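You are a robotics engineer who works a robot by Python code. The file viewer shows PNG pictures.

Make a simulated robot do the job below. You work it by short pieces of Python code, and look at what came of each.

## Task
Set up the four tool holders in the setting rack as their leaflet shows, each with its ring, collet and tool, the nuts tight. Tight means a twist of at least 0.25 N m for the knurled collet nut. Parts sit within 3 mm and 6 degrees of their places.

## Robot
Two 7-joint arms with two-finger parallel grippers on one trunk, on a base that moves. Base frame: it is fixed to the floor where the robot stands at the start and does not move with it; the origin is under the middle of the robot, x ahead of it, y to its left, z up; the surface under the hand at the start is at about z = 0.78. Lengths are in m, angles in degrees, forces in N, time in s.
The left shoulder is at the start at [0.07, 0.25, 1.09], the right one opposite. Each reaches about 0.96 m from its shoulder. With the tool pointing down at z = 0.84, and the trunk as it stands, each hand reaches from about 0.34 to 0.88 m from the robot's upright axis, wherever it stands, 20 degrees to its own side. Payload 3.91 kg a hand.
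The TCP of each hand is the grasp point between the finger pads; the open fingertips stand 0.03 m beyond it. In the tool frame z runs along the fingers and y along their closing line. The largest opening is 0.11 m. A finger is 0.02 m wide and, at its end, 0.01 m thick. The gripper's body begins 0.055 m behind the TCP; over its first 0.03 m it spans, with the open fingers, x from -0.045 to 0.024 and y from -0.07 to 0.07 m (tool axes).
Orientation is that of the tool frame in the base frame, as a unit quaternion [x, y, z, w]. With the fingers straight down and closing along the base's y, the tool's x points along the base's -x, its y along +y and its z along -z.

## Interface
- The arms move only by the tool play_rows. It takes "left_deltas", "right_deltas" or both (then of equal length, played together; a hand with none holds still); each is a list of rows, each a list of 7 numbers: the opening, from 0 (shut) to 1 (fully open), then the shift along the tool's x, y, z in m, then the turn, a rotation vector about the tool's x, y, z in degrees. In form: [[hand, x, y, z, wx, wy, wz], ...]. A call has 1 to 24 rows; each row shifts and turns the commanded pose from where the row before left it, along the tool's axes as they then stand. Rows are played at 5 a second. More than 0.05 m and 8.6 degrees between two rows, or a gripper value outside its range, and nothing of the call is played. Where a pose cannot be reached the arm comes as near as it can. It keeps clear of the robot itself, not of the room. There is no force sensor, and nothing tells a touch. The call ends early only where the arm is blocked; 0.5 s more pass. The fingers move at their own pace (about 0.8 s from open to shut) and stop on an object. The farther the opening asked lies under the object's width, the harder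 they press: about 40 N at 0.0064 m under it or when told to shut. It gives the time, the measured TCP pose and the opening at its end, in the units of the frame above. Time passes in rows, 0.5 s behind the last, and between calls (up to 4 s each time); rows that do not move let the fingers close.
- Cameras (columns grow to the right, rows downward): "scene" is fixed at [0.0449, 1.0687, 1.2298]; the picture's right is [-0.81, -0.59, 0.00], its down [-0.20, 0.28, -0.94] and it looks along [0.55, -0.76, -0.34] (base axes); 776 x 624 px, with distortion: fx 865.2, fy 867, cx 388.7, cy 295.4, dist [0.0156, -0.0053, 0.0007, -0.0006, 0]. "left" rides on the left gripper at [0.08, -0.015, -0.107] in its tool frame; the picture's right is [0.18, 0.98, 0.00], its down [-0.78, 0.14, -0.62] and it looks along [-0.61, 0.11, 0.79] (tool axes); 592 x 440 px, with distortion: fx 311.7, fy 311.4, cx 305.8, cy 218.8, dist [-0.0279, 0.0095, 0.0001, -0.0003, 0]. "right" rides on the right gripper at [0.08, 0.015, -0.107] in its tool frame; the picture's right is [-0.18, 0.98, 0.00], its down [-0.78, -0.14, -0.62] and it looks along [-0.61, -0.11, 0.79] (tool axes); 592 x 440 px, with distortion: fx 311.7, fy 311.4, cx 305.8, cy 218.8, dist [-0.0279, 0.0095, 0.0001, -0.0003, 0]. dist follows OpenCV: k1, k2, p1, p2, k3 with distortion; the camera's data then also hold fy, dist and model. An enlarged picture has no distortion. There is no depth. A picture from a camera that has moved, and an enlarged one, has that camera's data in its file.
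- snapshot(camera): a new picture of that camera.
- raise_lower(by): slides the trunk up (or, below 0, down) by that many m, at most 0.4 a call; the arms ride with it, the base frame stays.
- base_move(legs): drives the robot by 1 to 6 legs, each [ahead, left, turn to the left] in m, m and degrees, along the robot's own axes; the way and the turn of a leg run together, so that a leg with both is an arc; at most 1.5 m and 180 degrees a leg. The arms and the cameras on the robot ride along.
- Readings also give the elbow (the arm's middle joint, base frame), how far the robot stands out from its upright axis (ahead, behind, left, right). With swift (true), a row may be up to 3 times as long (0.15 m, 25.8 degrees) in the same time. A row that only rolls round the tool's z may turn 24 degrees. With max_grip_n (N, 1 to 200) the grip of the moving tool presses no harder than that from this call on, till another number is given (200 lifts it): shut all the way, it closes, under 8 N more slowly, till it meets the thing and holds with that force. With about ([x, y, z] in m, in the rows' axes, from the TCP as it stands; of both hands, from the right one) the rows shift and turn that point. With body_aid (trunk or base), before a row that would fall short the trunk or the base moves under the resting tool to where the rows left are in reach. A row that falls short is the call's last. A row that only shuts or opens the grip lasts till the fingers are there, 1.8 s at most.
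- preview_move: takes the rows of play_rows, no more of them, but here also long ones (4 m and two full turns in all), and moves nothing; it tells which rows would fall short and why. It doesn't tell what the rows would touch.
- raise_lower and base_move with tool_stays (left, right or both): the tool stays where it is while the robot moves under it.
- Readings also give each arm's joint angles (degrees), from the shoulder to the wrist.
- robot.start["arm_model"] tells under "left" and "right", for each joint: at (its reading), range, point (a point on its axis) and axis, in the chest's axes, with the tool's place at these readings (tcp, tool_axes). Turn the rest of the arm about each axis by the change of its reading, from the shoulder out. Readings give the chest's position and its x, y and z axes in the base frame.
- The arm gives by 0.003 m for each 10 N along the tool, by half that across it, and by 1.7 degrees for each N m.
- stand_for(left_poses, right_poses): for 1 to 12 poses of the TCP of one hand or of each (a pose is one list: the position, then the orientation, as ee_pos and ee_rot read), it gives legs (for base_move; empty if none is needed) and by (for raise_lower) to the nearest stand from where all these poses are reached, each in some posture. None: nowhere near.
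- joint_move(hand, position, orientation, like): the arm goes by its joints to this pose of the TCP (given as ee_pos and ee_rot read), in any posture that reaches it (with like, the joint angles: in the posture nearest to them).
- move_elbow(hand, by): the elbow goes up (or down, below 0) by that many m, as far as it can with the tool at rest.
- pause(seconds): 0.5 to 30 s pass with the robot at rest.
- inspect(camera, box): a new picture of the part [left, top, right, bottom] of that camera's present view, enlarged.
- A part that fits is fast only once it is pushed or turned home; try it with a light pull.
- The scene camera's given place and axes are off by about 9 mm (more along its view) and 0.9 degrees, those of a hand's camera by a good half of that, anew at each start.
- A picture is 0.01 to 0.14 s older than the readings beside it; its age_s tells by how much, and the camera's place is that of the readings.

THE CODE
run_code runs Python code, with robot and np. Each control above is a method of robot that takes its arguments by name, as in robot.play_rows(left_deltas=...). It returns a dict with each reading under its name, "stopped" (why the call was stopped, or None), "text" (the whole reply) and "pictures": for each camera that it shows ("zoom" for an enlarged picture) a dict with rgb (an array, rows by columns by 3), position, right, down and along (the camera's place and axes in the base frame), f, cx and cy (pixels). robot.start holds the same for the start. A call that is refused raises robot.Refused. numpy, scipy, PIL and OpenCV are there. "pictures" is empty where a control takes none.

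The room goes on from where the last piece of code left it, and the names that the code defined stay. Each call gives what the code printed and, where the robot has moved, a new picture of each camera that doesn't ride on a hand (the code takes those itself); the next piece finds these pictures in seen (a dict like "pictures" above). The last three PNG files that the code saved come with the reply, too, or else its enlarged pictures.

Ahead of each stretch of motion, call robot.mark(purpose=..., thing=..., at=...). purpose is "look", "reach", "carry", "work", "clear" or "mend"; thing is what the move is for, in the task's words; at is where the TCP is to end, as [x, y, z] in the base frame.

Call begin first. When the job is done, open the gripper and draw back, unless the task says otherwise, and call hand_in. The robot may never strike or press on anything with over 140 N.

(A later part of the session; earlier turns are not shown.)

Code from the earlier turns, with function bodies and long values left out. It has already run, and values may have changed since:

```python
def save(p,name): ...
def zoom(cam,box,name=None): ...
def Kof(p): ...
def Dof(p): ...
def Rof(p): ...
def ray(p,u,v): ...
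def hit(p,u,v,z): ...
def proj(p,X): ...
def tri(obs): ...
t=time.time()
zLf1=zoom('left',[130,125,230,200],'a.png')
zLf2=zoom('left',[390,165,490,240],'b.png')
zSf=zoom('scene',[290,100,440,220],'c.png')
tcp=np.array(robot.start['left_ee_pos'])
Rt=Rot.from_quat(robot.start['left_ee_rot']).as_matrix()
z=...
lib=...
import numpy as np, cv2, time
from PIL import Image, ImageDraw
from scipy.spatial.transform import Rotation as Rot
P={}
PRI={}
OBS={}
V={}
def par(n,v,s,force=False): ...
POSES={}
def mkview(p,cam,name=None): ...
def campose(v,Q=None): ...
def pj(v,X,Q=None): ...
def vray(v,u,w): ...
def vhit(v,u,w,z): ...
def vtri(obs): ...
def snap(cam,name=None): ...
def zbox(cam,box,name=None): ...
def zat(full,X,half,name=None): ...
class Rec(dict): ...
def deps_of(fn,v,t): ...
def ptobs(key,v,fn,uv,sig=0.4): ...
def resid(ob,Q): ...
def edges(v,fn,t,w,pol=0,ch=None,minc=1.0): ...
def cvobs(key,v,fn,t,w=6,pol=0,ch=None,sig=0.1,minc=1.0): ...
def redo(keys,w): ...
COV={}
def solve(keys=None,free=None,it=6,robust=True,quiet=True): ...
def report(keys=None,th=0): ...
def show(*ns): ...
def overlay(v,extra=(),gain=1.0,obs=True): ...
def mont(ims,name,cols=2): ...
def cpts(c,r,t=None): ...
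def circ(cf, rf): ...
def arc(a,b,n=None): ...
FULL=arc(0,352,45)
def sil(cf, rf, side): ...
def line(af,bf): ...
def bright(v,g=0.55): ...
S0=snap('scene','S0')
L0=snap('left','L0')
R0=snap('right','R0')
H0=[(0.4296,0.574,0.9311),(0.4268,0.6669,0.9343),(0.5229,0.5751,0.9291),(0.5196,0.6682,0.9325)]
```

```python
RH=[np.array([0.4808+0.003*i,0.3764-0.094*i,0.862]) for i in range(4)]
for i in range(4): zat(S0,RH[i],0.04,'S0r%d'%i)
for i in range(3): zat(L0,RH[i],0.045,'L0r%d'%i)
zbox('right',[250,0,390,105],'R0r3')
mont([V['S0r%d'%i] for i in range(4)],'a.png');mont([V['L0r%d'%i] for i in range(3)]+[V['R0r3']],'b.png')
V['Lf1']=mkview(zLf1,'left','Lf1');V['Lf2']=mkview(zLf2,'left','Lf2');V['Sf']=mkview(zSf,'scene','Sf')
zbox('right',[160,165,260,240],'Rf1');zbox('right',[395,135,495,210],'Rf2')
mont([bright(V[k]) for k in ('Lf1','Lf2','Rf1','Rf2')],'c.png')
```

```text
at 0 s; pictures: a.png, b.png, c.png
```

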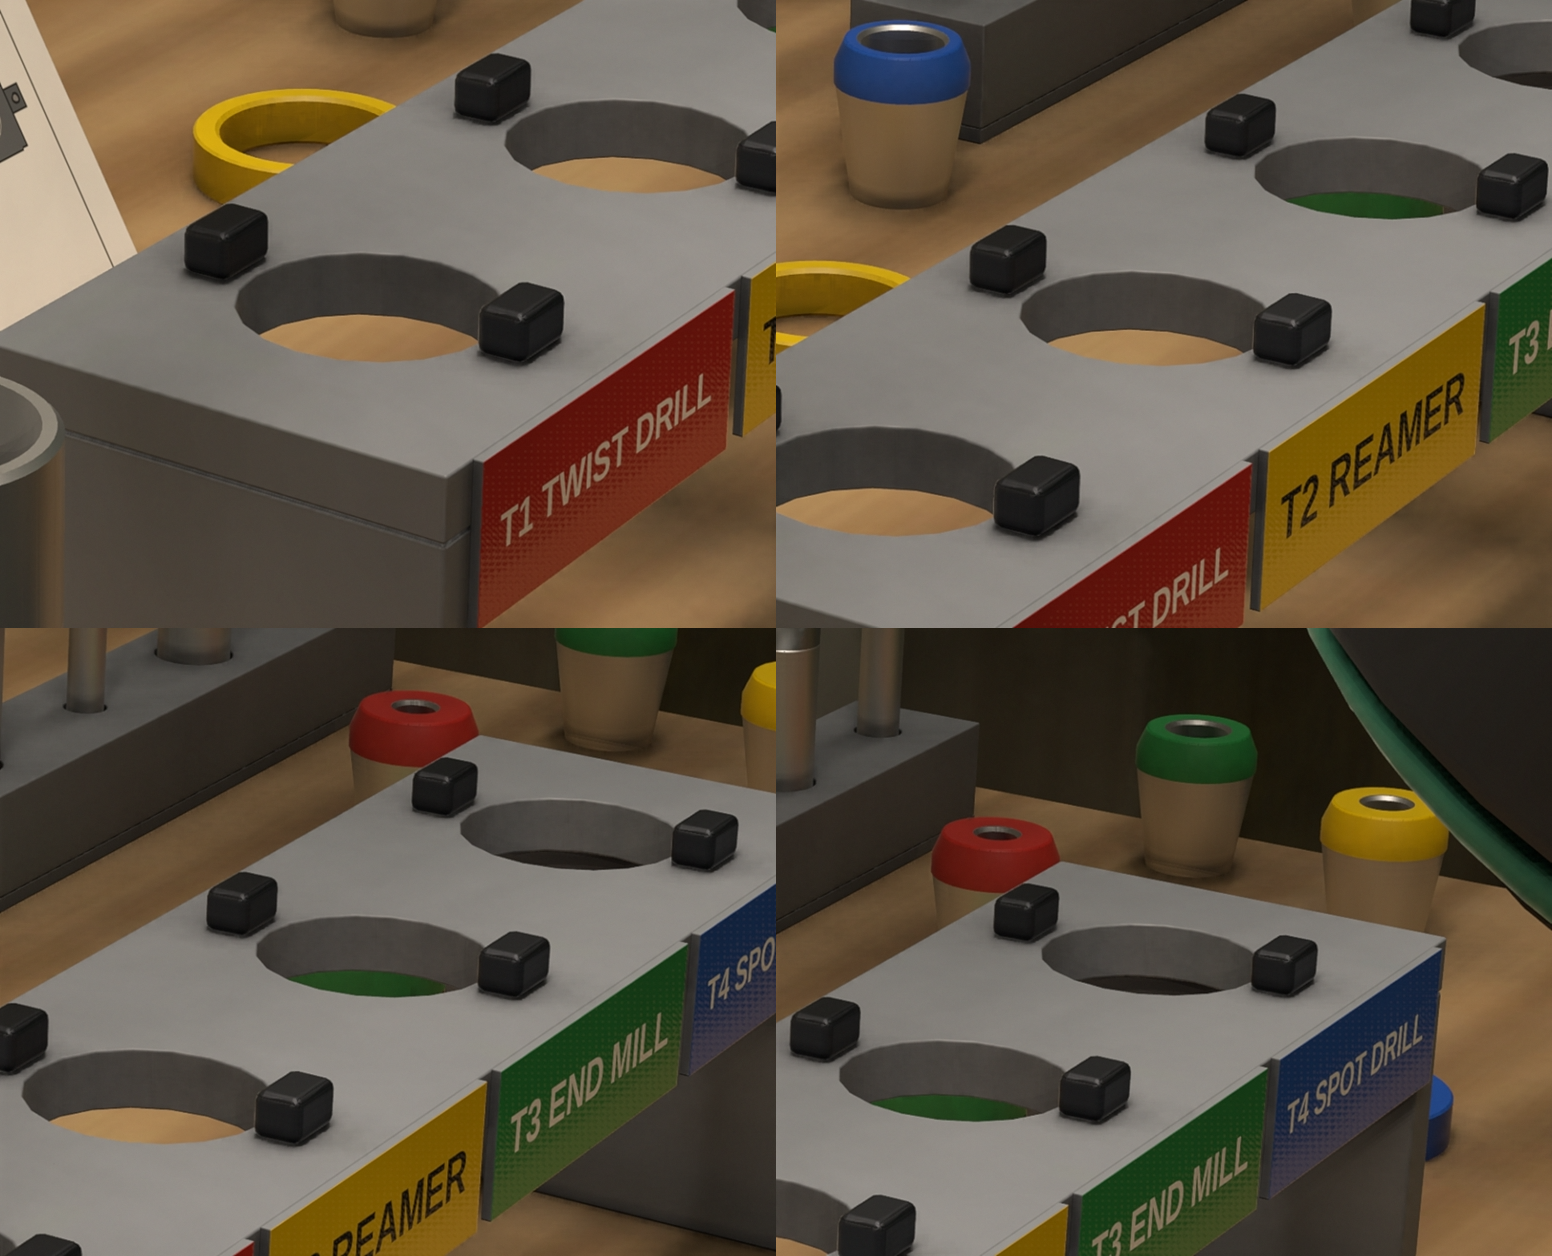

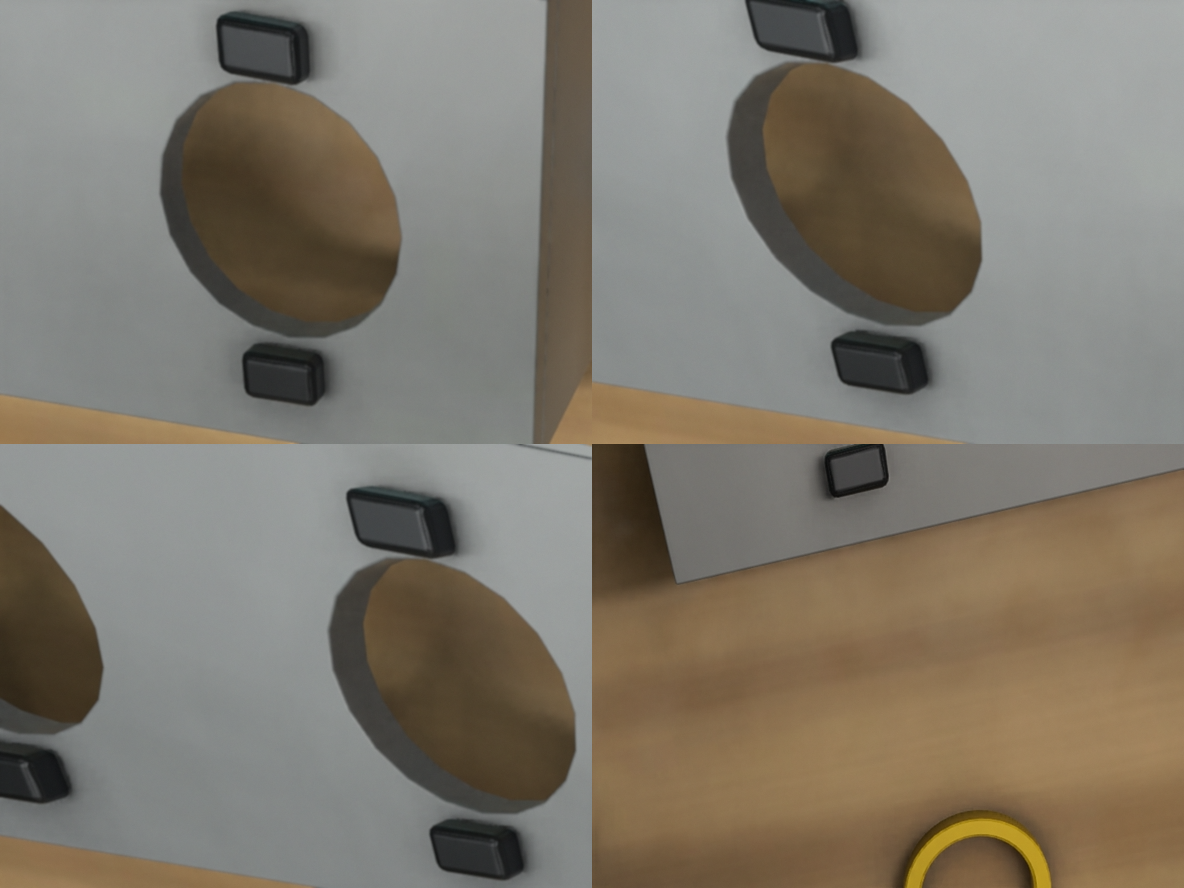

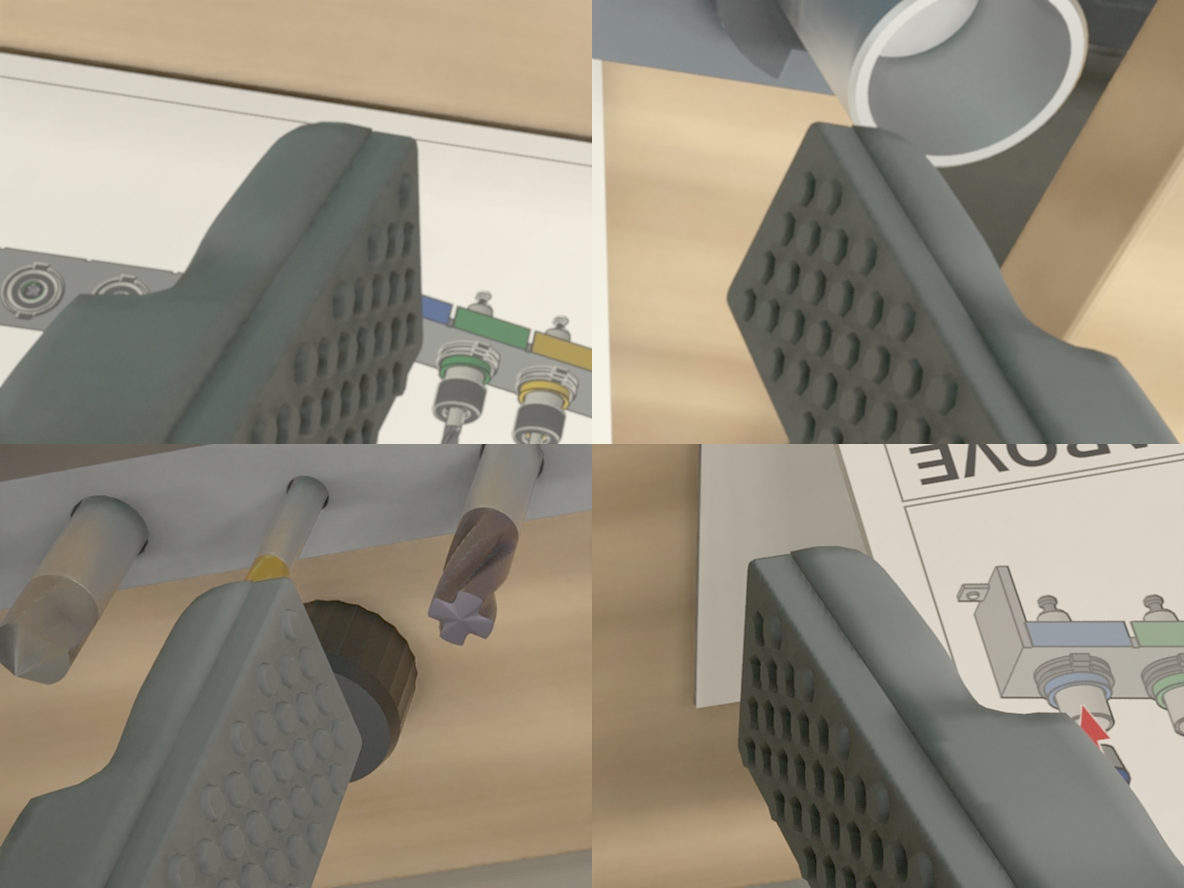

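```python
for c in ('left','right'):
    r=robot.snapshot(camera=c)
    print(r['text'])
    p=r['pictures'][c]
    Rt=Rot.from_quat(robot.start[c+'_ee_rot']).as_matrix()
    print(Rt.T@(p['position']-np.array(robot.start[c+'_ee_pos'])), (Rt.T@Rof(p)).T)
print([k for k in dir(robot) if not k.startswith('_')])
print(robot.preview_move(left_deltas=[[1,0,0,0.1,0,0,0]])['text'])
```

```text
taken
[ 0.0791 -0.0151 -0.1084] [[ 0.1776  0.9841  0.    ]
 [-0.7763  0.1401 -0.6147]
 [-0.6049  0.1092  0.7888]]
taken
[ 0.0812  0.0148 -0.1078] [[-0.1787  0.9839 -0.0021]
 [-0.7742 -0.1419 -0.6169]
 [-0.6072 -0.1086  0.7871]]
['Refused', 'start']
every row is in reach
at 0 s; pictures: scene
```

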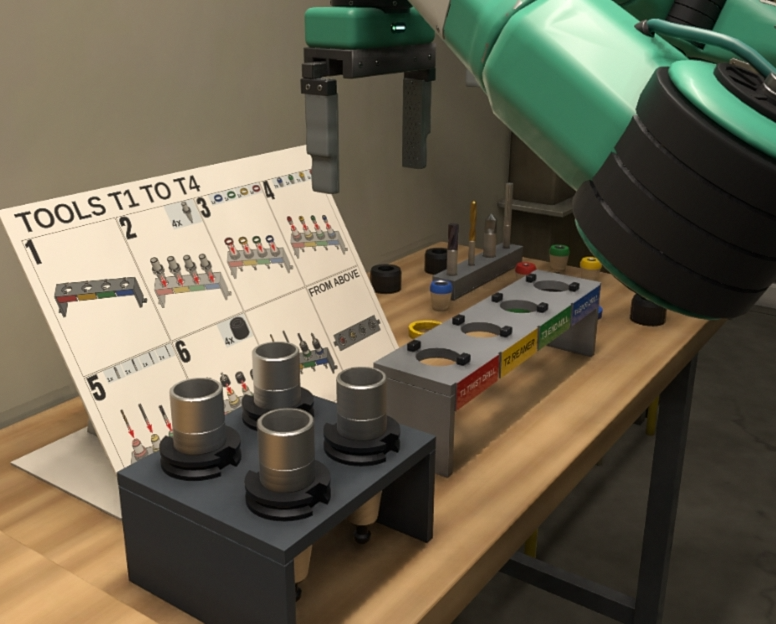

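```python
lib2=r'''
def _mount(s):
    a=np.array([-0.606,0.1094*s,0.788]);a/=np.linalg.norm(a)
    r=np.array([a[1],-a[0],0]);r/=np.linalg.norm(r);d=np.cross(a,r)
    return np.array([0.08,-0.0147*s,-0.1074]),np.c_[r,d,a]
MOUNT={'left':_mount(1),'right':_mount(-1)}
def toolpose(v,Q=None):
    Q=Q or P; d=Q[v['deps'][1]]
    o=v['p0']+v['R0']@d[:3];R=v['R0']@cv2.Rodrigues(d[3:].copy())[0]
    t,M=MOUNT[v['cam']];Rt=R@M.T
    return o-Rt@t,Rt
def intool(v,Q,X):
    p,R=toolpose(v,Q); return p+np.array(X)@R.T
def yawof(R): return np.degrees(np.arctan2(-R[0,1],R[1,1]))
def rz(a): return np.array([[np.cos(a),-np.sin(a),0],[np.sin(a),np.cos(a),0],[0,0,1]])
def rackpt(Q,i,dx=0,dy=0,dz=0):
    r=Q['rack']; return r[:3]+rz(r[3])@np.array([dx,dy-i*r[4],dz])
def standpt(Q,i,dx=0,dy=0,dz=0):
    h=Q['h%d'%i]; return np.array([h[0],h[1],Q['hz'][0]+dz])+rz(h[2])@np.array([dx,dy,0])
'''
exec(lib2);open('lib2.py','w').write(lib2)
par('fing',[0.0097,0.055,0.0297],[0.0003,0.0003,0.0002])
def fp(v,sx,sy): return lambda Q: intool(v,Q,Q['fing']*[sx,sy,1])
for k,v,hv,sx,sy,uv in [('a','Lf1',L0,1,-1,(416,140)),('b','Lf1',L0,-1,-1,(421,338)),('c','Lf2',L0,1,1,(222,123)),('d','Lf2',L0,-1,1,(135,299)),
   ('e','Rf1',R0,1,-1,(287,134)),('f','Rf1',R0,-1,-1,(361,298)),('g','Rf2',R0,1,1,(157,116)),('h','Rf2',R0,-1,1,(147,304)),
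   ('i','Sf',L0,-1,-1,(581,349)),('j','Sf',L0,1,-1,(680,361)),('k','Sf',L0,1,1,(255,483))]:
    ptobs('fing'+k,V[v],fp(hv,sx,sy),uv,0.4)
par('hz',0.932,0.02);par('hri',0.0177,0.003);par('hro',0.0205,0.003)
for i,h in enumerate(H0): par('h%d'%i,[h[0],h[1],0],[.02,.02,.1])
par('rack',[0.4808,0.3764,0.862,0.02,0.094],[.02,.02,.02,.1,.02]);par('rhole',0.0235,0.005)
for i,(a,b) in enumerate([((380,157),(320,238)),((1152-776,169),(937-592,248)),((377,773-628),(314,718-444)),((1151-776,787-628),(925-592,722-444))]):
    ptobs('tS%d'%i,V['S0h%d'%i],lambda Q,i=i:standpt(Q,i),a,0.7);ptobs('tL%d'%i,V['L0h%d'%i],lambda Q,i=i:standpt(Q,i),b,0.7)
for i,a in enumerate([(369,307),(1143-776,318),(372,956-628),(1148-776,960-628)]): ptobs('tSr%d'%i,V['S0r%d'%i],lambda Q,i=i:rackpt(Q,i),a,0.7)
ptobs('tLr0',V['L0r0'],lambda Q:rackpt(Q,0),(281,209),0.7);ptobs('tLr1',V['L0r1'],lambda Q:rackpt(Q,1),(854-592,194),0.7)
solve();report();show('c_scene','c_left','c_right','hz','h0','h1','h2','h3','rack','fing')
mont([overlay(V[k],[cpts(standpt(P,0),P['hri'][0]),cpts(rackpt(P,0),P['rhole'][0])]) for k in ('S0h0','L0h0','S0r0','L0r0')],'a.png')
```

```text
finga 2 med 0.25 mean -0.25 [-0.02 -0.48]
fingb 2 med 0.36 mean 0.36 [0.1  0.61]
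fingc 2 med 0.06 mean 0.04 [-0.02  0.11]
fingd 2 med 0.21 mean -0.21 [-0.11 -0.3 ]
finge 2 med 0.09 mean 0.09 [0.15 0.03]
fingf 2 med 0.11 mean -0.09 [-0.21  0.02]
fingg 2 med 0.02 mean -0.01 [ 0.01 -0.03]
fingh 2 med 0.02 mean -0.01 [ 0.01 -0.03]
fingi 2 med 0.30 mean 0.10 [ 0.4 -0.2]
fingj 2 med 0.38 mean -0.20 [-0.58  0.18]
fingk 2 med 0.11 mean 0.01 [ 0.12 -0.1 ]
tS0 2 med 0.27 mean 0.18 [-0.09  0.45]
tL0 2 med 0.12 mean -0.12 [-0.21 -0.03]
tS1 2 med 0.21 mean -0.19 [ 0.02 -0.4 ]
tL1 2 med 0.12 mean 0.12 [0.23 0.02]
tS2 2 med 0.24 mean 0.24 [0.08 0.4 ]
tL2 2 med 0.14 mean 0.03 [-0.11  0.17]
tS3 2 med 0.13 mean 0.04 [ 0.17 -0.09]
tL3 2 med 0.23 mean 0.23 [0.2  0.26]
tSr0 2 med 0.09 mean -0.04 [-0.13  0.06]
tSr1 2 med 0.12 mean 0.12 [0.18 0.05]
tSr2 2 med 0.07 mean -0.07 [-0.12 -0.02]
tSr3 2 med 0.10 mean -0.01 [ 0.09 -0.1 ]
tLr0 2 med 0.10 mean -0.10 [-0.12 -0.07]
tLr1 2 med 0.09 mean 0.09 [0.11 0.06]
c_scene [ 4.07 -7.25 13.53  7.14  6.3  -8.  ] +- [2.84 2.41 5.49 3.44 4.13 3.68]
c_left [-4.24 -3.88  4.52 -4.78  1.07 -5.07] +- [0.88 0.72 0.82 4.53 5.   1.89]
c_right [-4.12 -3.21 -6.57  1.12 -2.83 -1.9 ] +- [1.17 1.08 0.88 6.4  6.29 2.06]
hz [942.22] +- [1.35]
h0 [427.   564.08   0.  ] +- [  0.9    0.92 100.  ]
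h1 [425.46 653.78   0.  ] +- [  1.01   1.3  100.  ]
h2 [516.02 566.12   0.  ] +- [  1.21   1.07 100.  ]
h3 [514.75 655.43   0.  ] +- [  1.27   1.43 100.  ]
rack [474.58 376.23 880.79  18.92  89.83] +- [1.34 1.68 2.13 5.71 0.98]
fing [ 9.45 55.29 29.7 ] +- [0.09 0.27 0.2 ]
at 0 s; pictures: a.png
```

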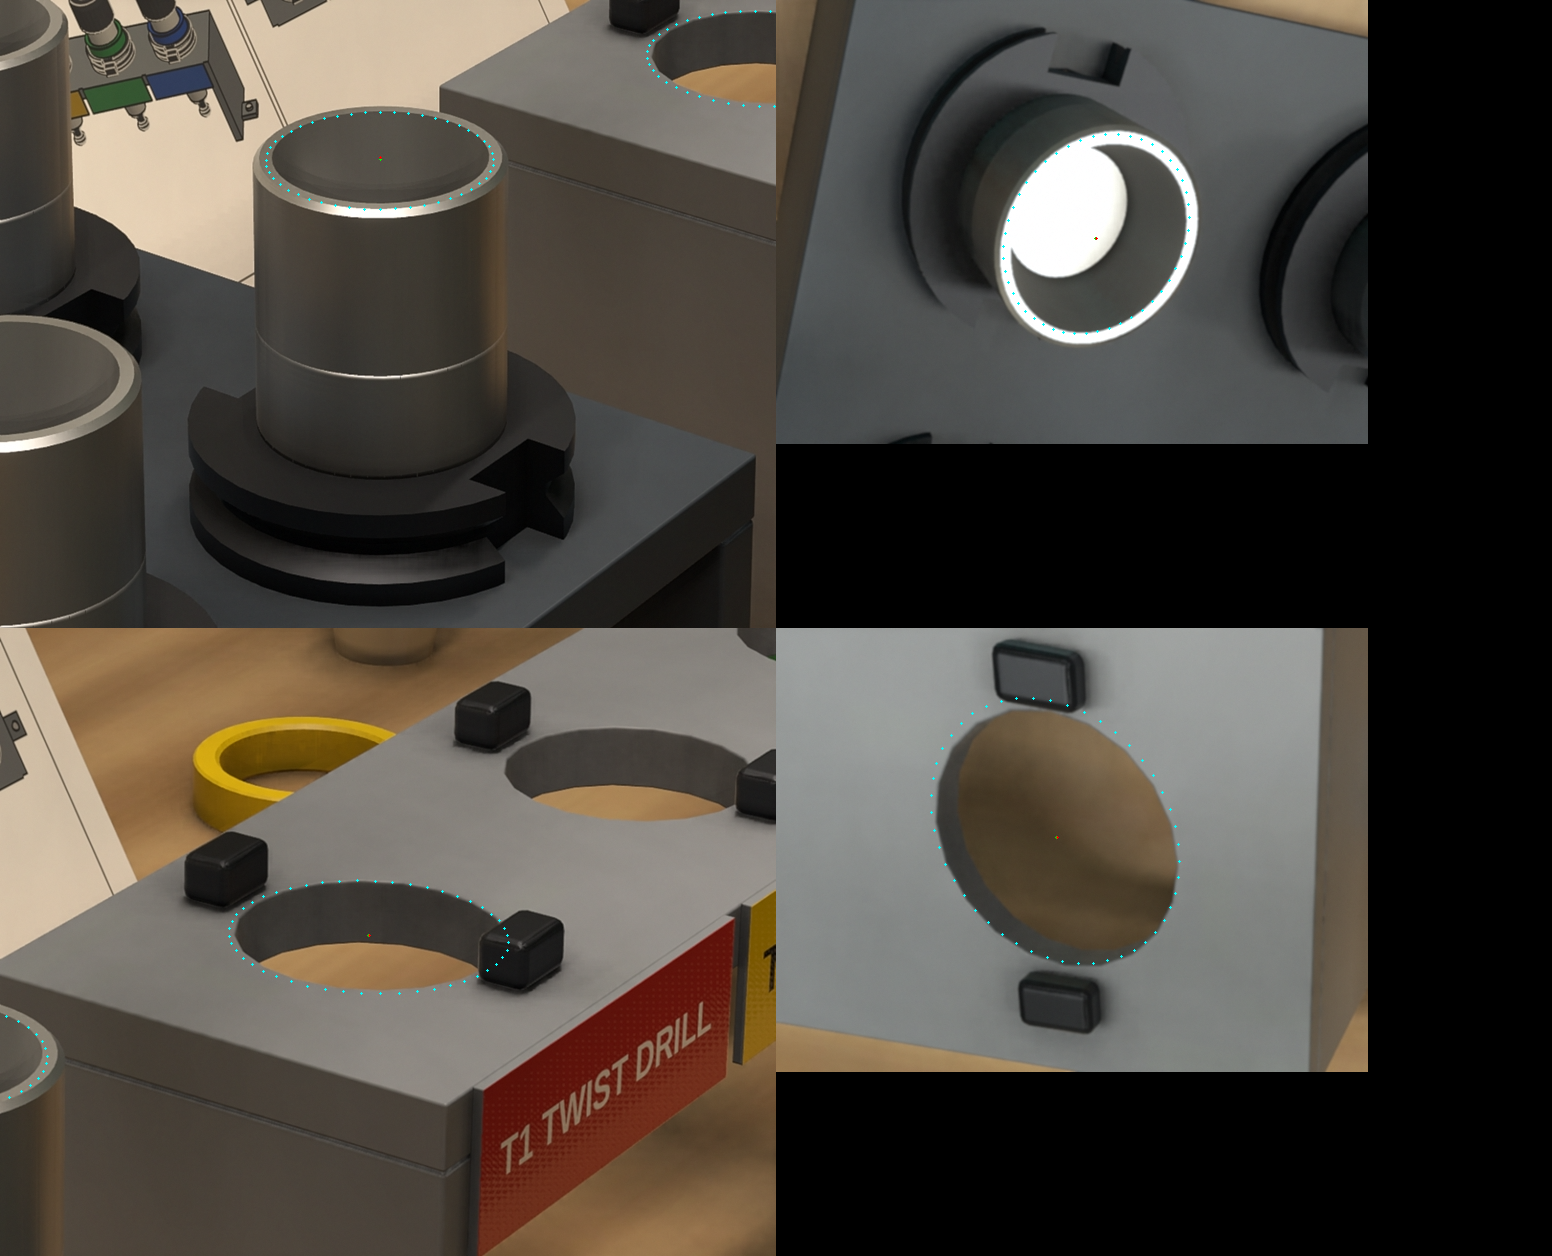

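```python
P['hri'][0]=0.0167;P['rhole'][0]=0.0227;P['hro'][0]=0.0195
for k in [k for k in OBS if k[0]=='t']: OBS[k]['sig']*=5
def add_holder_stand(v,i,w=8):
    cvobs(v['name']+'_hi%d'%i,v,circ(lambda Q:standpt(Q,i),lambda Q:Q['hri'][0]),FULL,w,1)
def add_rackhole(v,i,w=10,t=FULL):
    cvobs(v['name']+'_r%d'%i,v,circ(lambda Q:rackpt(Q,i),lambda Q:Q['rhole'][0]),t,w,0,sig=0.15)
for i in range(4):
    add_holder_stand(V['S0h%d'%i],i);add_holder_stand(V['L0h%d'%i],i)
    add_rackhole(V['S0r%d'%i],i,t=arc(-150,150))
add_rackhole(V['L0r0'],0);add_rackhole(V['L0r1'],1)
solve();redo(list(OBS),4);solve();report([k for k in OBS if '_' in k]);show('c_scene','c_left','c_right','hz','h0','h1','h2','h3','rack','fing','hri','rhole')
parts={'ycol':(0.5661,-0.2131,0.80),'gcol':(0.6358,-0.2461,0.8),'rcol':(0.6357,-0.1206,0.8),'bcol':(0.6966,0.0362,0.8)}
pix={'ycol':(95,93),'gcol':(100,143),'rcol':(174,130),'bcol':(283,148),'yring':(342,106),'bring':(178,27),'gring':(229,93),'rring':(369,184),'nutA':(285,205),'nutC':(44,10)}
for n,(u,w) in pix.items():
    u=np.clip(u,50,542);w=np.clip(w,38,400)
    zbox('right',[u-50,w-37,u+50,w+38],'R0'+n)
mont([bright(V['R0'+n],.8) for n in list(pix)[:4]],'a.png');mont([bright(V['R0'+n],.8) for n in list(pix)[4:]],'b.png',3)
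zbox('right',[100,135,280,245],'R0tools');save(V['R0tools'],'c.png')
```

```text
S0h0_hi0 44 med 0.03 mean -0.04 
L0h0_hi0 35 med 0.04 mean 0.04 
S0r0_r0 35 med 0.05 mean 0.05 
S0h1_hi1 45 med 0.04 mean -0.04 
L0h1_hi1 40 med 0.06 mean 0.09 
S0r1_r1 35 med 0.05 mean 0.04 
S0h2_hi2 45 med 0.02 mean -0.02 
L0h2_hi2 45 med 0.02 mean -0.02 
S0r2_r2 36 med 0.08 mean 0.06 
S0h3_hi3 45 med 0.03 mean -0.03 
L0h3_hi3 43 med 0.03 mean 0.02 
S0r3_r3 35 med 0.08 mean 0.07 
L0r0_r0 44 med 0.08 mean -0.10 
L0r1_r1 44 med 0.08 mean -0.05 
c_scene [ 4.53 -6.28 16.46  8.9   5.37 -5.08] +- [1.55 0.77 3.65 0.55 2.09 0.82]
c_left [-5.   -3.07  4.52  0.28  5.4  -3.22] +- [0.34 0.34 0.78 1.71 1.88 1.41]
c_right [-4.12 -3.19 -6.69  1.17 -2.85 -1.91] +- [1.17 1.08 0.86 6.4  6.29 2.06]
hz [943.9] +- [0.87]
h0 [426.46 565.     0.  ] +- [  0.46   0.52 100.  ]
h1 [425.04 654.1    0.  ] +- [  0.55   0.9  100.  ]
h2 [515.57 566.47   0.  ] +- [  0.54   0.55 100.  ]
h3 [514.12 655.6    0.  ] +- [  0.61   0.92 100.  ]
rack [473.99 377.89 882.43  16.41  89.08] +- [0.53 0.78 1.18 2.25 0.47]
fing [ 9.45 55.33 29.7 ] +- [0.09 0.27 0.2 ]
hri [16.72] +- [0.09]
rhole [22.6] +- [0.12]
at 0 s; pictures: a.png, b.png, c.png
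```

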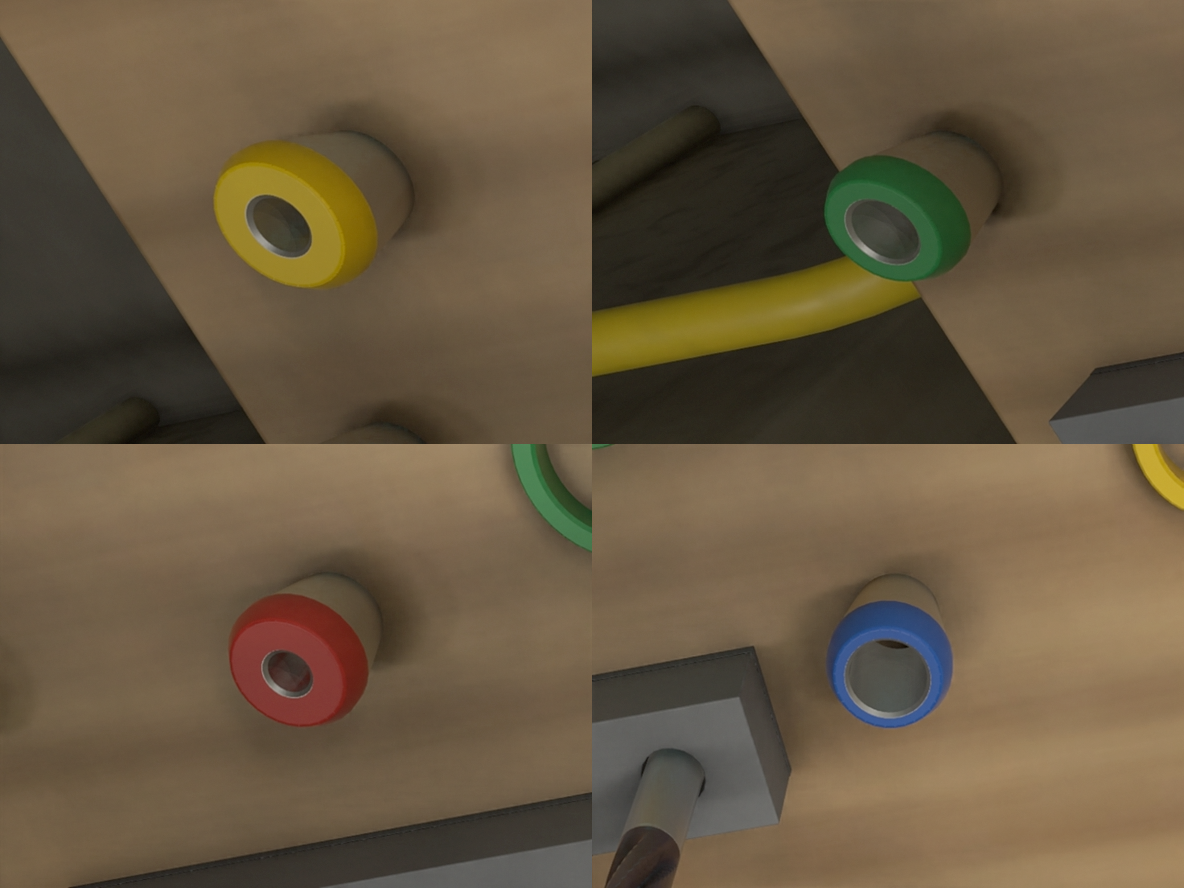

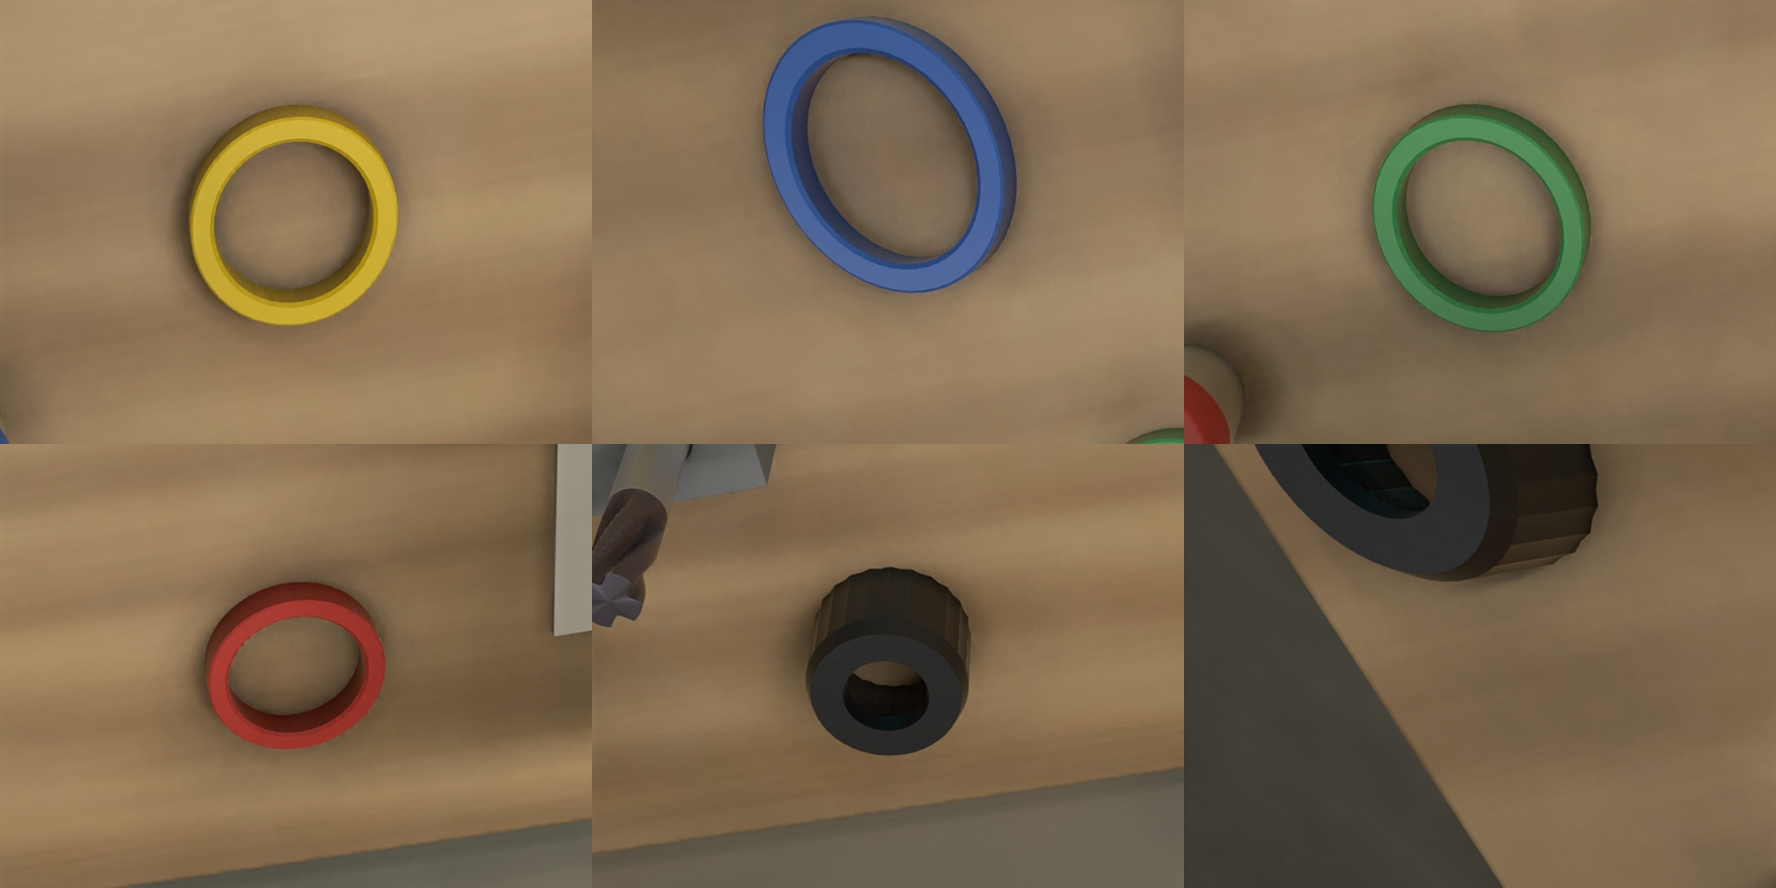

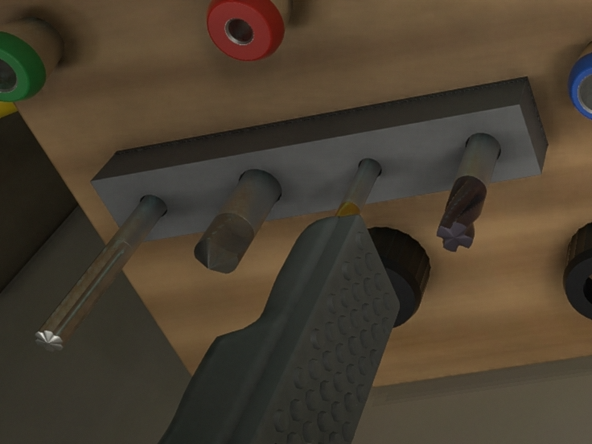

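```python
zbox('scene',[420,170,550,275],'S0tools');zbox('scene',[500,215,630,320],'S0col');zbox('scene',[360,240,490,345],'S0col2')
mont([V[k] for k in ('S0tools','S0col','S0col2')],'a.png')
```

```text
at 0 s; pictures: a.png
```

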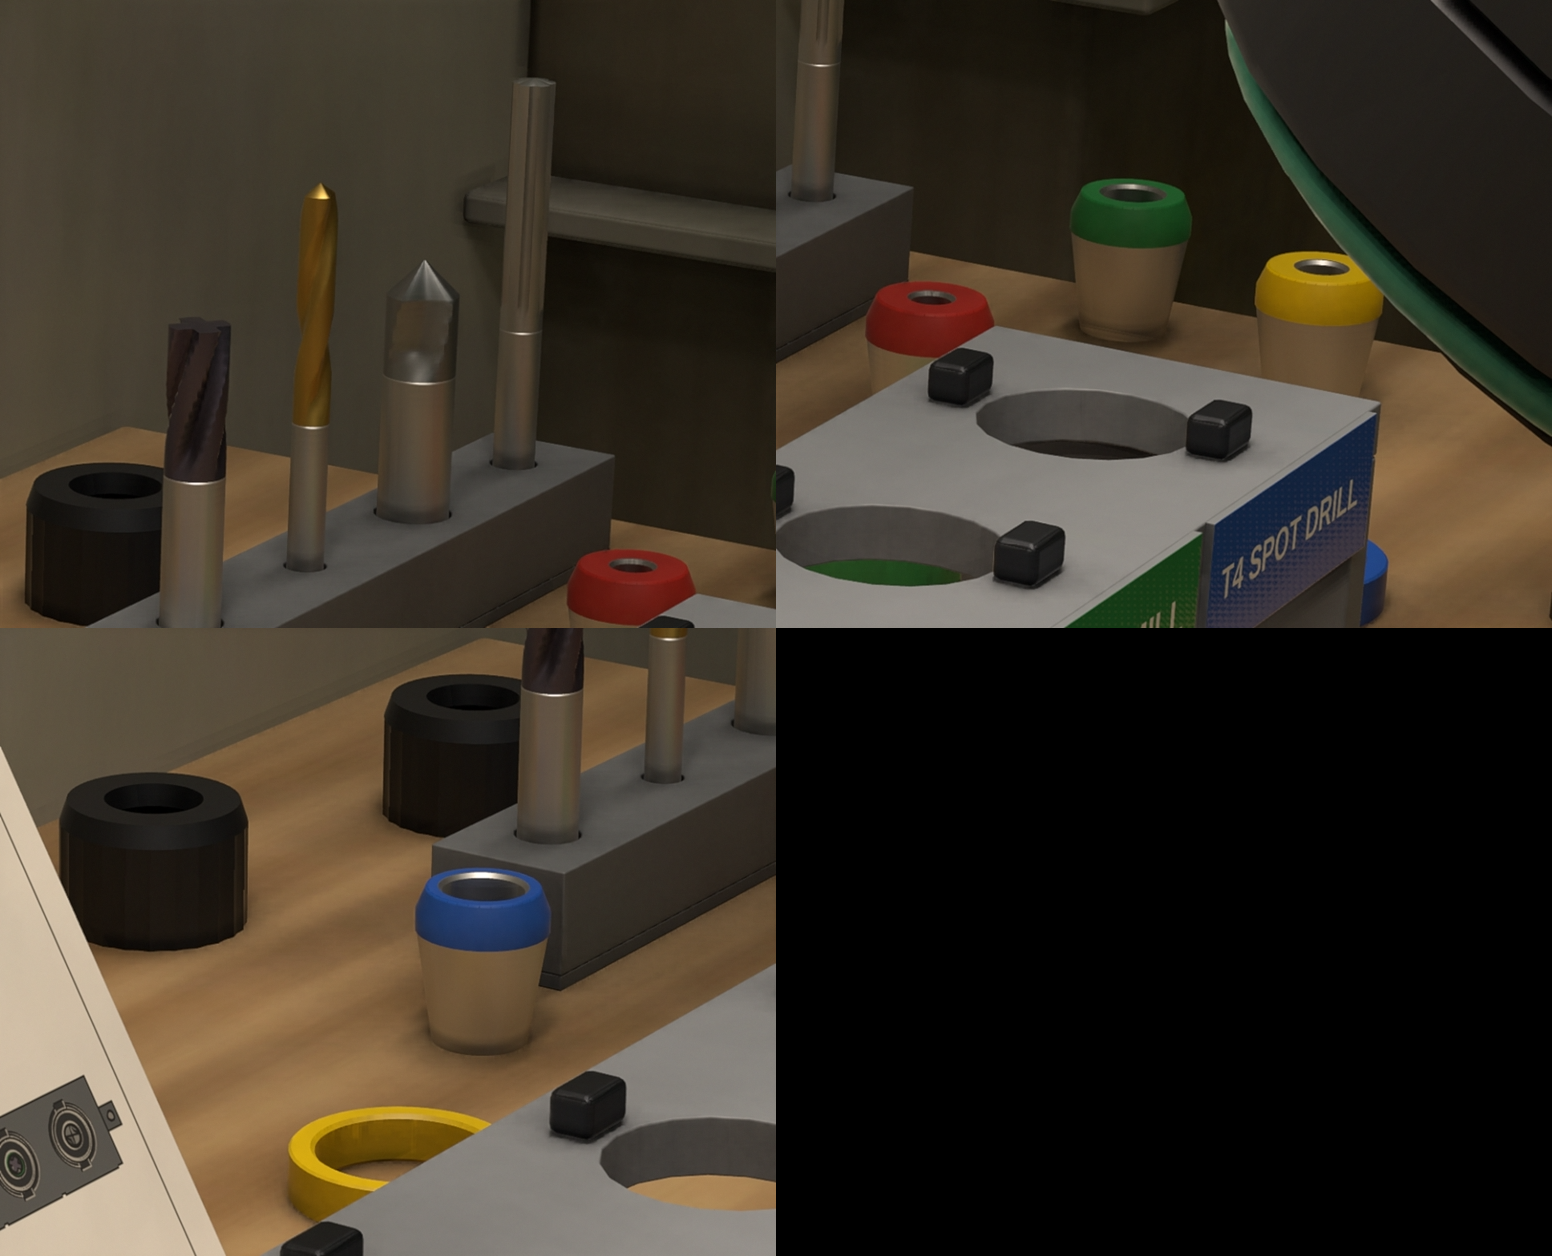

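```python
par('colz',0.82,0.03)
def colpt(n): return lambda Q: np.r_[Q[n],Q['colz']]
for n,sv,a,b in [('gcol','S0col',(357,192),(290,231)),('ycol','S0col',(545,267),(279,226)),('rcol','S0col',(155,297),(287,229)),('bcol','S0col2',(483,256),(296,234))]:
    par(n,parts[n][:2],0.05);ptobs('pS'+n,V[sv],colpt(n),a,0.2);ptobs('pR'+n,V['R0'+n],colpt(n),b,0.2)
for n,sv,a,rv,b in [('nutAt','S0col2',(153,170),'R0nutA',(294,251)),('reamt','S0tools',(534,82),'R0tools',(49,340)),('millt','S0tools',(199,324),'Rf1',(460,174)),('spott','S0tools',(425,260),'Rf1',(16,227)),
   ('blk1','S0tools',(615,455),'R0tools',(91,181)),('blk2','S0col2',(565,246),'R0tools',(520,105)),('blk3','S0col2',(432,219),'R0tools',(542,173))]:
    par(n,vtri([(V[sv],*a),(V[rv],*b)])[0],0.05);ptobs('pS'+n,V[sv],lambda Q,n=n:Q[n],a,0.3);ptobs('pR'+n,V[rv],lambda Q,n=n:Q[n],b,0.3)
par('rdim',[0.045,0.045],0.01)
f=lambda Q: rackpt(Q,3,Q['rdim'][0],-Q['rdim'][1])
ptobs('pSrc',V['S0col'],f,(220,326),.25);ptobs('pRrc',V['R0r3'],f,(85,139),.25)
ptobs('pSrc2',V['S0col'],lambda Q: rackpt(Q,3,-Q['rdim'][0],-Q['rdim'][1]),(604,402),.3)
ptobs('pSrc3',V['S0h0'],lambda Q: rackpt(Q,0,Q['rdim'][0],Q['rdim'][1]),(440,87),.3)
ptobs('pSrc4',V['S0r0'],lambda Q: rackpt(Q,0,-Q['rdim'][0],Q['rdim'][1]),(446,477),.3)
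solve();report([k for k in OBS if k[0] in 'pf']);show('c_scene','c_left','c_right','hz','h0','h1','h2','h3','rack','fing','hri','rhole','rdim','colz','gcol','ycol','rcol','bcol','nutAt','reamt','millt','spott','blk1','blk2','blk3','pose0','pose1')
```

```text
finga 2 med 0.18 mean -0.18 [-0.02 -0.35]
fingb 2 med 0.49 mean 0.49 [0.1  0.88]
fingc 2 med 0.25 mean -0.25 [-0.11 -0.39]
fingd 2 med 0.36 mean -0.36 [-0.08 -0.64]
finge 2 med 0.03 mean 0.03 [ 0.06 -0.  ]
fingf 2 med 0.19 mean -0.19 [-0.22 -0.16]
fingg 2 med 0.06 mean 0.06 [0.06 0.05]
fingh 2 med 0.05 mean -0.05 [-0.04 -0.06]
fingi 2 med 0.23 mean -0.13 [ 0.1  -0.36]
fingj 2 med 0.41 mean -0.41 [-0.75 -0.06]
fingk 2 med 0.20 mean -0.20 [-0.14 -0.27]
pSgcol 2 med 0.03 mean 0.01 [-0.02  0.04]
pRgcol 2 med 0.01 mean -0.01 [-0.02 -0.  ]
pSycol 2 med 0.08 mean -0.08 [-0.1  -0.07]
pRycol 2 med 0.05 mean -0.05 [-0.03 -0.06]
pSrcol 2 med 0.07 mean -0.01 [ 0.06 -0.08]
pRrcol 2 med 0.03 mean 0.03 [0.05 0.02]
pSbcol 2 med 0.08 mean 0.08 [0.04 0.12]
pRbcol 2 med 0.03 mean 0.03 [-0.    0.06]
pSnutAt 2 med 0.01 mean 0.01 [0.01 0.01]
pRnutAt 2 med 0.01 mean 0.01 [0.01 0.01]
pSreamt 2 med 0.13 mean 0.13 [0.2  0.06]
pRreamt 2 med 0.12 mean 0.12 [0.1  0.13]
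pSmillt 2 med 0.11 mean 0.11 [0.15 0.07]
pRmillt 2 med 0.10 mean 0.10 [0.08 0.13]
pSspott 2 med 0.18 mean 0.18 [0.27 0.09]
pRspott 2 med 0.18 mean 0.18 [0.15 0.21]
pSblk1 2 med 0.09 mean -0.09 [-0.16 -0.03]
pRblk1 2 med 0.10 mean -0.10 [-0.09 -0.11]
pSblk2 2 med 0.17 mean -0.17 [-0.26 -0.09]
pRblk2 2 med 0.19 mean -0.19 [-0.16 -0.23]
pSblk3 2 med 0.04 mean -0.04 [-0.05 -0.02]
pRblk3 2 med 0.04 mean -0.04 [-0.03 -0.05]
pSrc 2 med 0.02 mean -0.01 [ 0.01 -0.04]
pRrc 2 med 0.04 mean 0.04 [0.05 0.03]
pSrc2 2 med 0.01 mean -0.01 [-0.01 -0.01]
pSrc3 2 med 0.13 mean -0.13 [-0.05 -0.22]
pSrc4 2 med 0.09 mean -0.09 [-0.16 -0.03]
c_scene [ 1.92 -5.6  13.65  9.05  9.42 -3.77] +- [1.15 0.6  1.92 0.53 1.43 0.61]
c_left [-4.64 -2.94  3.78  0.51  3.06 -1.56] +- [0.31 0.33 0.42 1.7  1.69 1.22]
c_right [-4.2  -4.58 -7.52 -7.75 -2.39 -1.66] +- [0.57 0.52 0.54 2.94 2.99 1.57]
hz [943.16] +- [0.52]
h0 [426.3  565.25   0.  ] +- [  0.43   0.48 100.  ]
h1 [425.23 654.73   0.  ] +- [  0.51   0.65 100.  ]
h2 [515.79 566.35   0.  ] +- [  0.45   0.49 100.  ]
h3 [514.68 655.85   0.  ] +- [  0.52   0.66 100.  ]
rack [473.29 377.   881.39  12.68  89.54] +- [0.43 0.4  0.62 1.55 0.2 ]
fing [ 9.51 55.57 29.7 ] +- [0.08 0.15 0.2 ]
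hri [16.79] +- [0.04]
rhole [22.72] +- [0.06]
rdim [44.36 49.6 ] +- [0.2  0.29]
colz [822.44] +- [0.86]
gcol [ 625.07 -242.36] +- [1.22 2.2 ]
ycol [ 554.53 -207.68] +- [1.07 1.94]
rcol [ 625.87 -121.37] +- [1.08 1.61]
bcol [685.26  33.19] +- [1.04 1.17]
nutAt [802.44   9.03 815.99] +- [1.49 1.45 1.01]
reamt [ 708.85 -211.61  924.21] +- [1.51 2.25 0.99]
millt [707.34 -33.46 893.12] +- [1.16 1.25 0.85]
spott [ 707.67 -151.73  885.72] +- [1.39 1.86 0.99]
blk1 [ 689.58 -235.48  814.43] +- [1.55 2.54 1.25]
blk2 [687.46  -8.61 813.6 ] +- [1.16 1.35 0.99]
blk3 [726.57  -7.94 813.08] +- [1.27 1.4  1.  ]
pose0 [-0.03 -0.18 -0.02  0.33 -0.02  1.64] +- [0.3  0.29 0.29 1.17 1.12 1.05]
pose1 [ 0.11  0.15  0.02 -0.71  0.36 -0.2 ] +- [0.3  0.3  0.29 1.16 1.18 1.12]
at 0 s; pictures: none, as the robot has not moved
```

```python
par('slot',[0.0225,0.008,-0.046],0.01)
def sp(i,s): return lambda Q: standpt(Q,i,-Q['slot'][0],s*Q['slot'][1],Q['slot'][2])
for i,a,b in [(0,(273,69),(343,86)),(1,(265,80),(331,95)),(2,(274,75),(346,88)),(3,(268,78),(335,90))]:
    ptobs('slL%da'%i,V['L0h%d'%i],sp(i,-1),a,.3);ptobs('slL%db'%i,V['L0h%d'%i],sp(i,1),b,.3)
for i,a,b in [(0,(529,440),(470,482)),(1,(528,442),(464,488)),(3,(534,439),(462,483))]:
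    ptobs('slS%da'%i,V['S0h%d'%i],sp(i,-1),a,.3);ptobs('slS%db'%i,V['S0h%d'%i],sp(i,1),b,.3)
solve();report([k for k in OBS if k[:2]=='sl']);show('slot','h0','h1','h2','h3','rack')
def zaxis(v,u,w,c):
    o,d=vray(v,u,w);s=((np.array(c)[:2]-o[:2])@d[:2])/(d[:2]@d[:2]);X=o+s*d
    return X[2],np.cross(d[:2]/np.linalg.norm(d[:2]),X[:2]-np.array(c)[:2])
print('stud',zaxis(S0,362,541,P['h0']))
print('stand top',vtri([(V['S0h0'],755,456),(L0,342,0)]),vtri([(S0,287,548),(L0,538,34)]))
kz=P['rack'][2]+0.008
print('key',[ (vhit(V['L0r0'],*q,kz)-rackpt(P,0)).round(4) for q in [(218,40),(299,52),(243,372),(319,381),(258,17),(258,78)]])
print('leaflet',vtri([(S0,305,146),(R0,560,270)]), vhit(L0,115,132,0.782), vhit(L0,393,176,0.782), vhit(R0,415,65,0.782),vhit(R0,414,179,0.78))
v=V['S0h0'];c=standpt(P,0)
for q in [(253,170),(509,170),(188,425),(575,415),(190,505)]: print(zaxis(v,*q,c))
print('flange bottom', vhit(v,382,605,0.881)-c)
```

```text
slL0a 2 med 0.16 mean 0.12 [-0.04  0.28]
slL0b 2 med 0.13 mean -0.02 [ 0.12 -0.15]
slL1a 2 med 0.06 mean 0.05 [-0.01  0.11]
slL1b 2 med 0.10 mean -0.10 [ 0.  -0.2]
slL2a 2 med 0.03 mean -0.03 [ 0.   -0.07]
slL2b 2 med 0.07 mean -0.03 [ 0.04 -0.09]
slL3a 2 med 0.12 mean -0.06 [-0.18  0.07]
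slL3b 2 med 0.10 mean 0.10 [0.17 0.03]
slS0a 2 med 0.11 mean -0.07 [-0.18  0.05]
slS0b 2 med 0.24 mean -0.24 [-0.13 -0.35]
slS1a 2 med 0.29 mean 0.29 [0.2  0.39]
slS1b 2 med 0.07 mean 0.07 [0.06 0.08]
slS3a 2 med 0.14 mean 0.14 [0.11 0.16]
slS3b 2 med 0.24 mean -0.24 [-0.13 -0.36]
slot [ 22.92   7.88 -45.83] +- [0.11 0.08 0.15]
h0 [426.3  565.25   4.05] +- [0.43 0.47 6.48]
h1 [425.25 654.75  10.14] +- [0.5  0.65 6.1 ]
h2 [515.81 566.35   3.48] +- [0.45 0.49 9.74]
h3 [514.7  655.86   9.77] +- [0.51 0.65 6.8 ]
rack [473.3  377.01 881.38  12.7   89.54] +- [0.43 0.39 0.61 1.54 0.2 ]
stud (np.float64(0.7917463513759543), array(0.0001))
stand top (array([0.3915, 0.5134, 0.8792]), array([0.0025, 0.0025])) (array([0.3845, 0.7018, 0.8825]), array([0.0003, 0.0003]))
key [array([-0.0294, -0.0072,  0.008 ]), array([-0.0301,  0.0069,  0.008 ]), array([ 0.029 , -0.0067,  0.008 ]), array([0.028 , 0.0083, 0.008 ]), array([-0.0343,  0.    ,  0.008 ]), array([-0.0246, -0.0006,  0.008 ])]
leaflet (array([0.7222, 0.2931, 1.0633]), array([0.0104, 0.0104])) [0.609  0.2375 0.782 ] [0.6071 0.6624 0.782 ] [0.6077 0.2401 0.782 ] [0.8005 0.2449 0.78  ]
(np.float64(0.941189533774518), array(0.0198))
(np.float64(0.9408765034837054), array(-0.02))
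(np.float64(0.8973062790374919), array(0.0307))
(np.float64(0.8984612923580316), array(-0.0307))
(np.float64(0.882970572588532), array(0.0306))
flange bottom [-0.0178  0.0234 -0.0622]
at 0 s; pictures: none, as the robot has not moved
```

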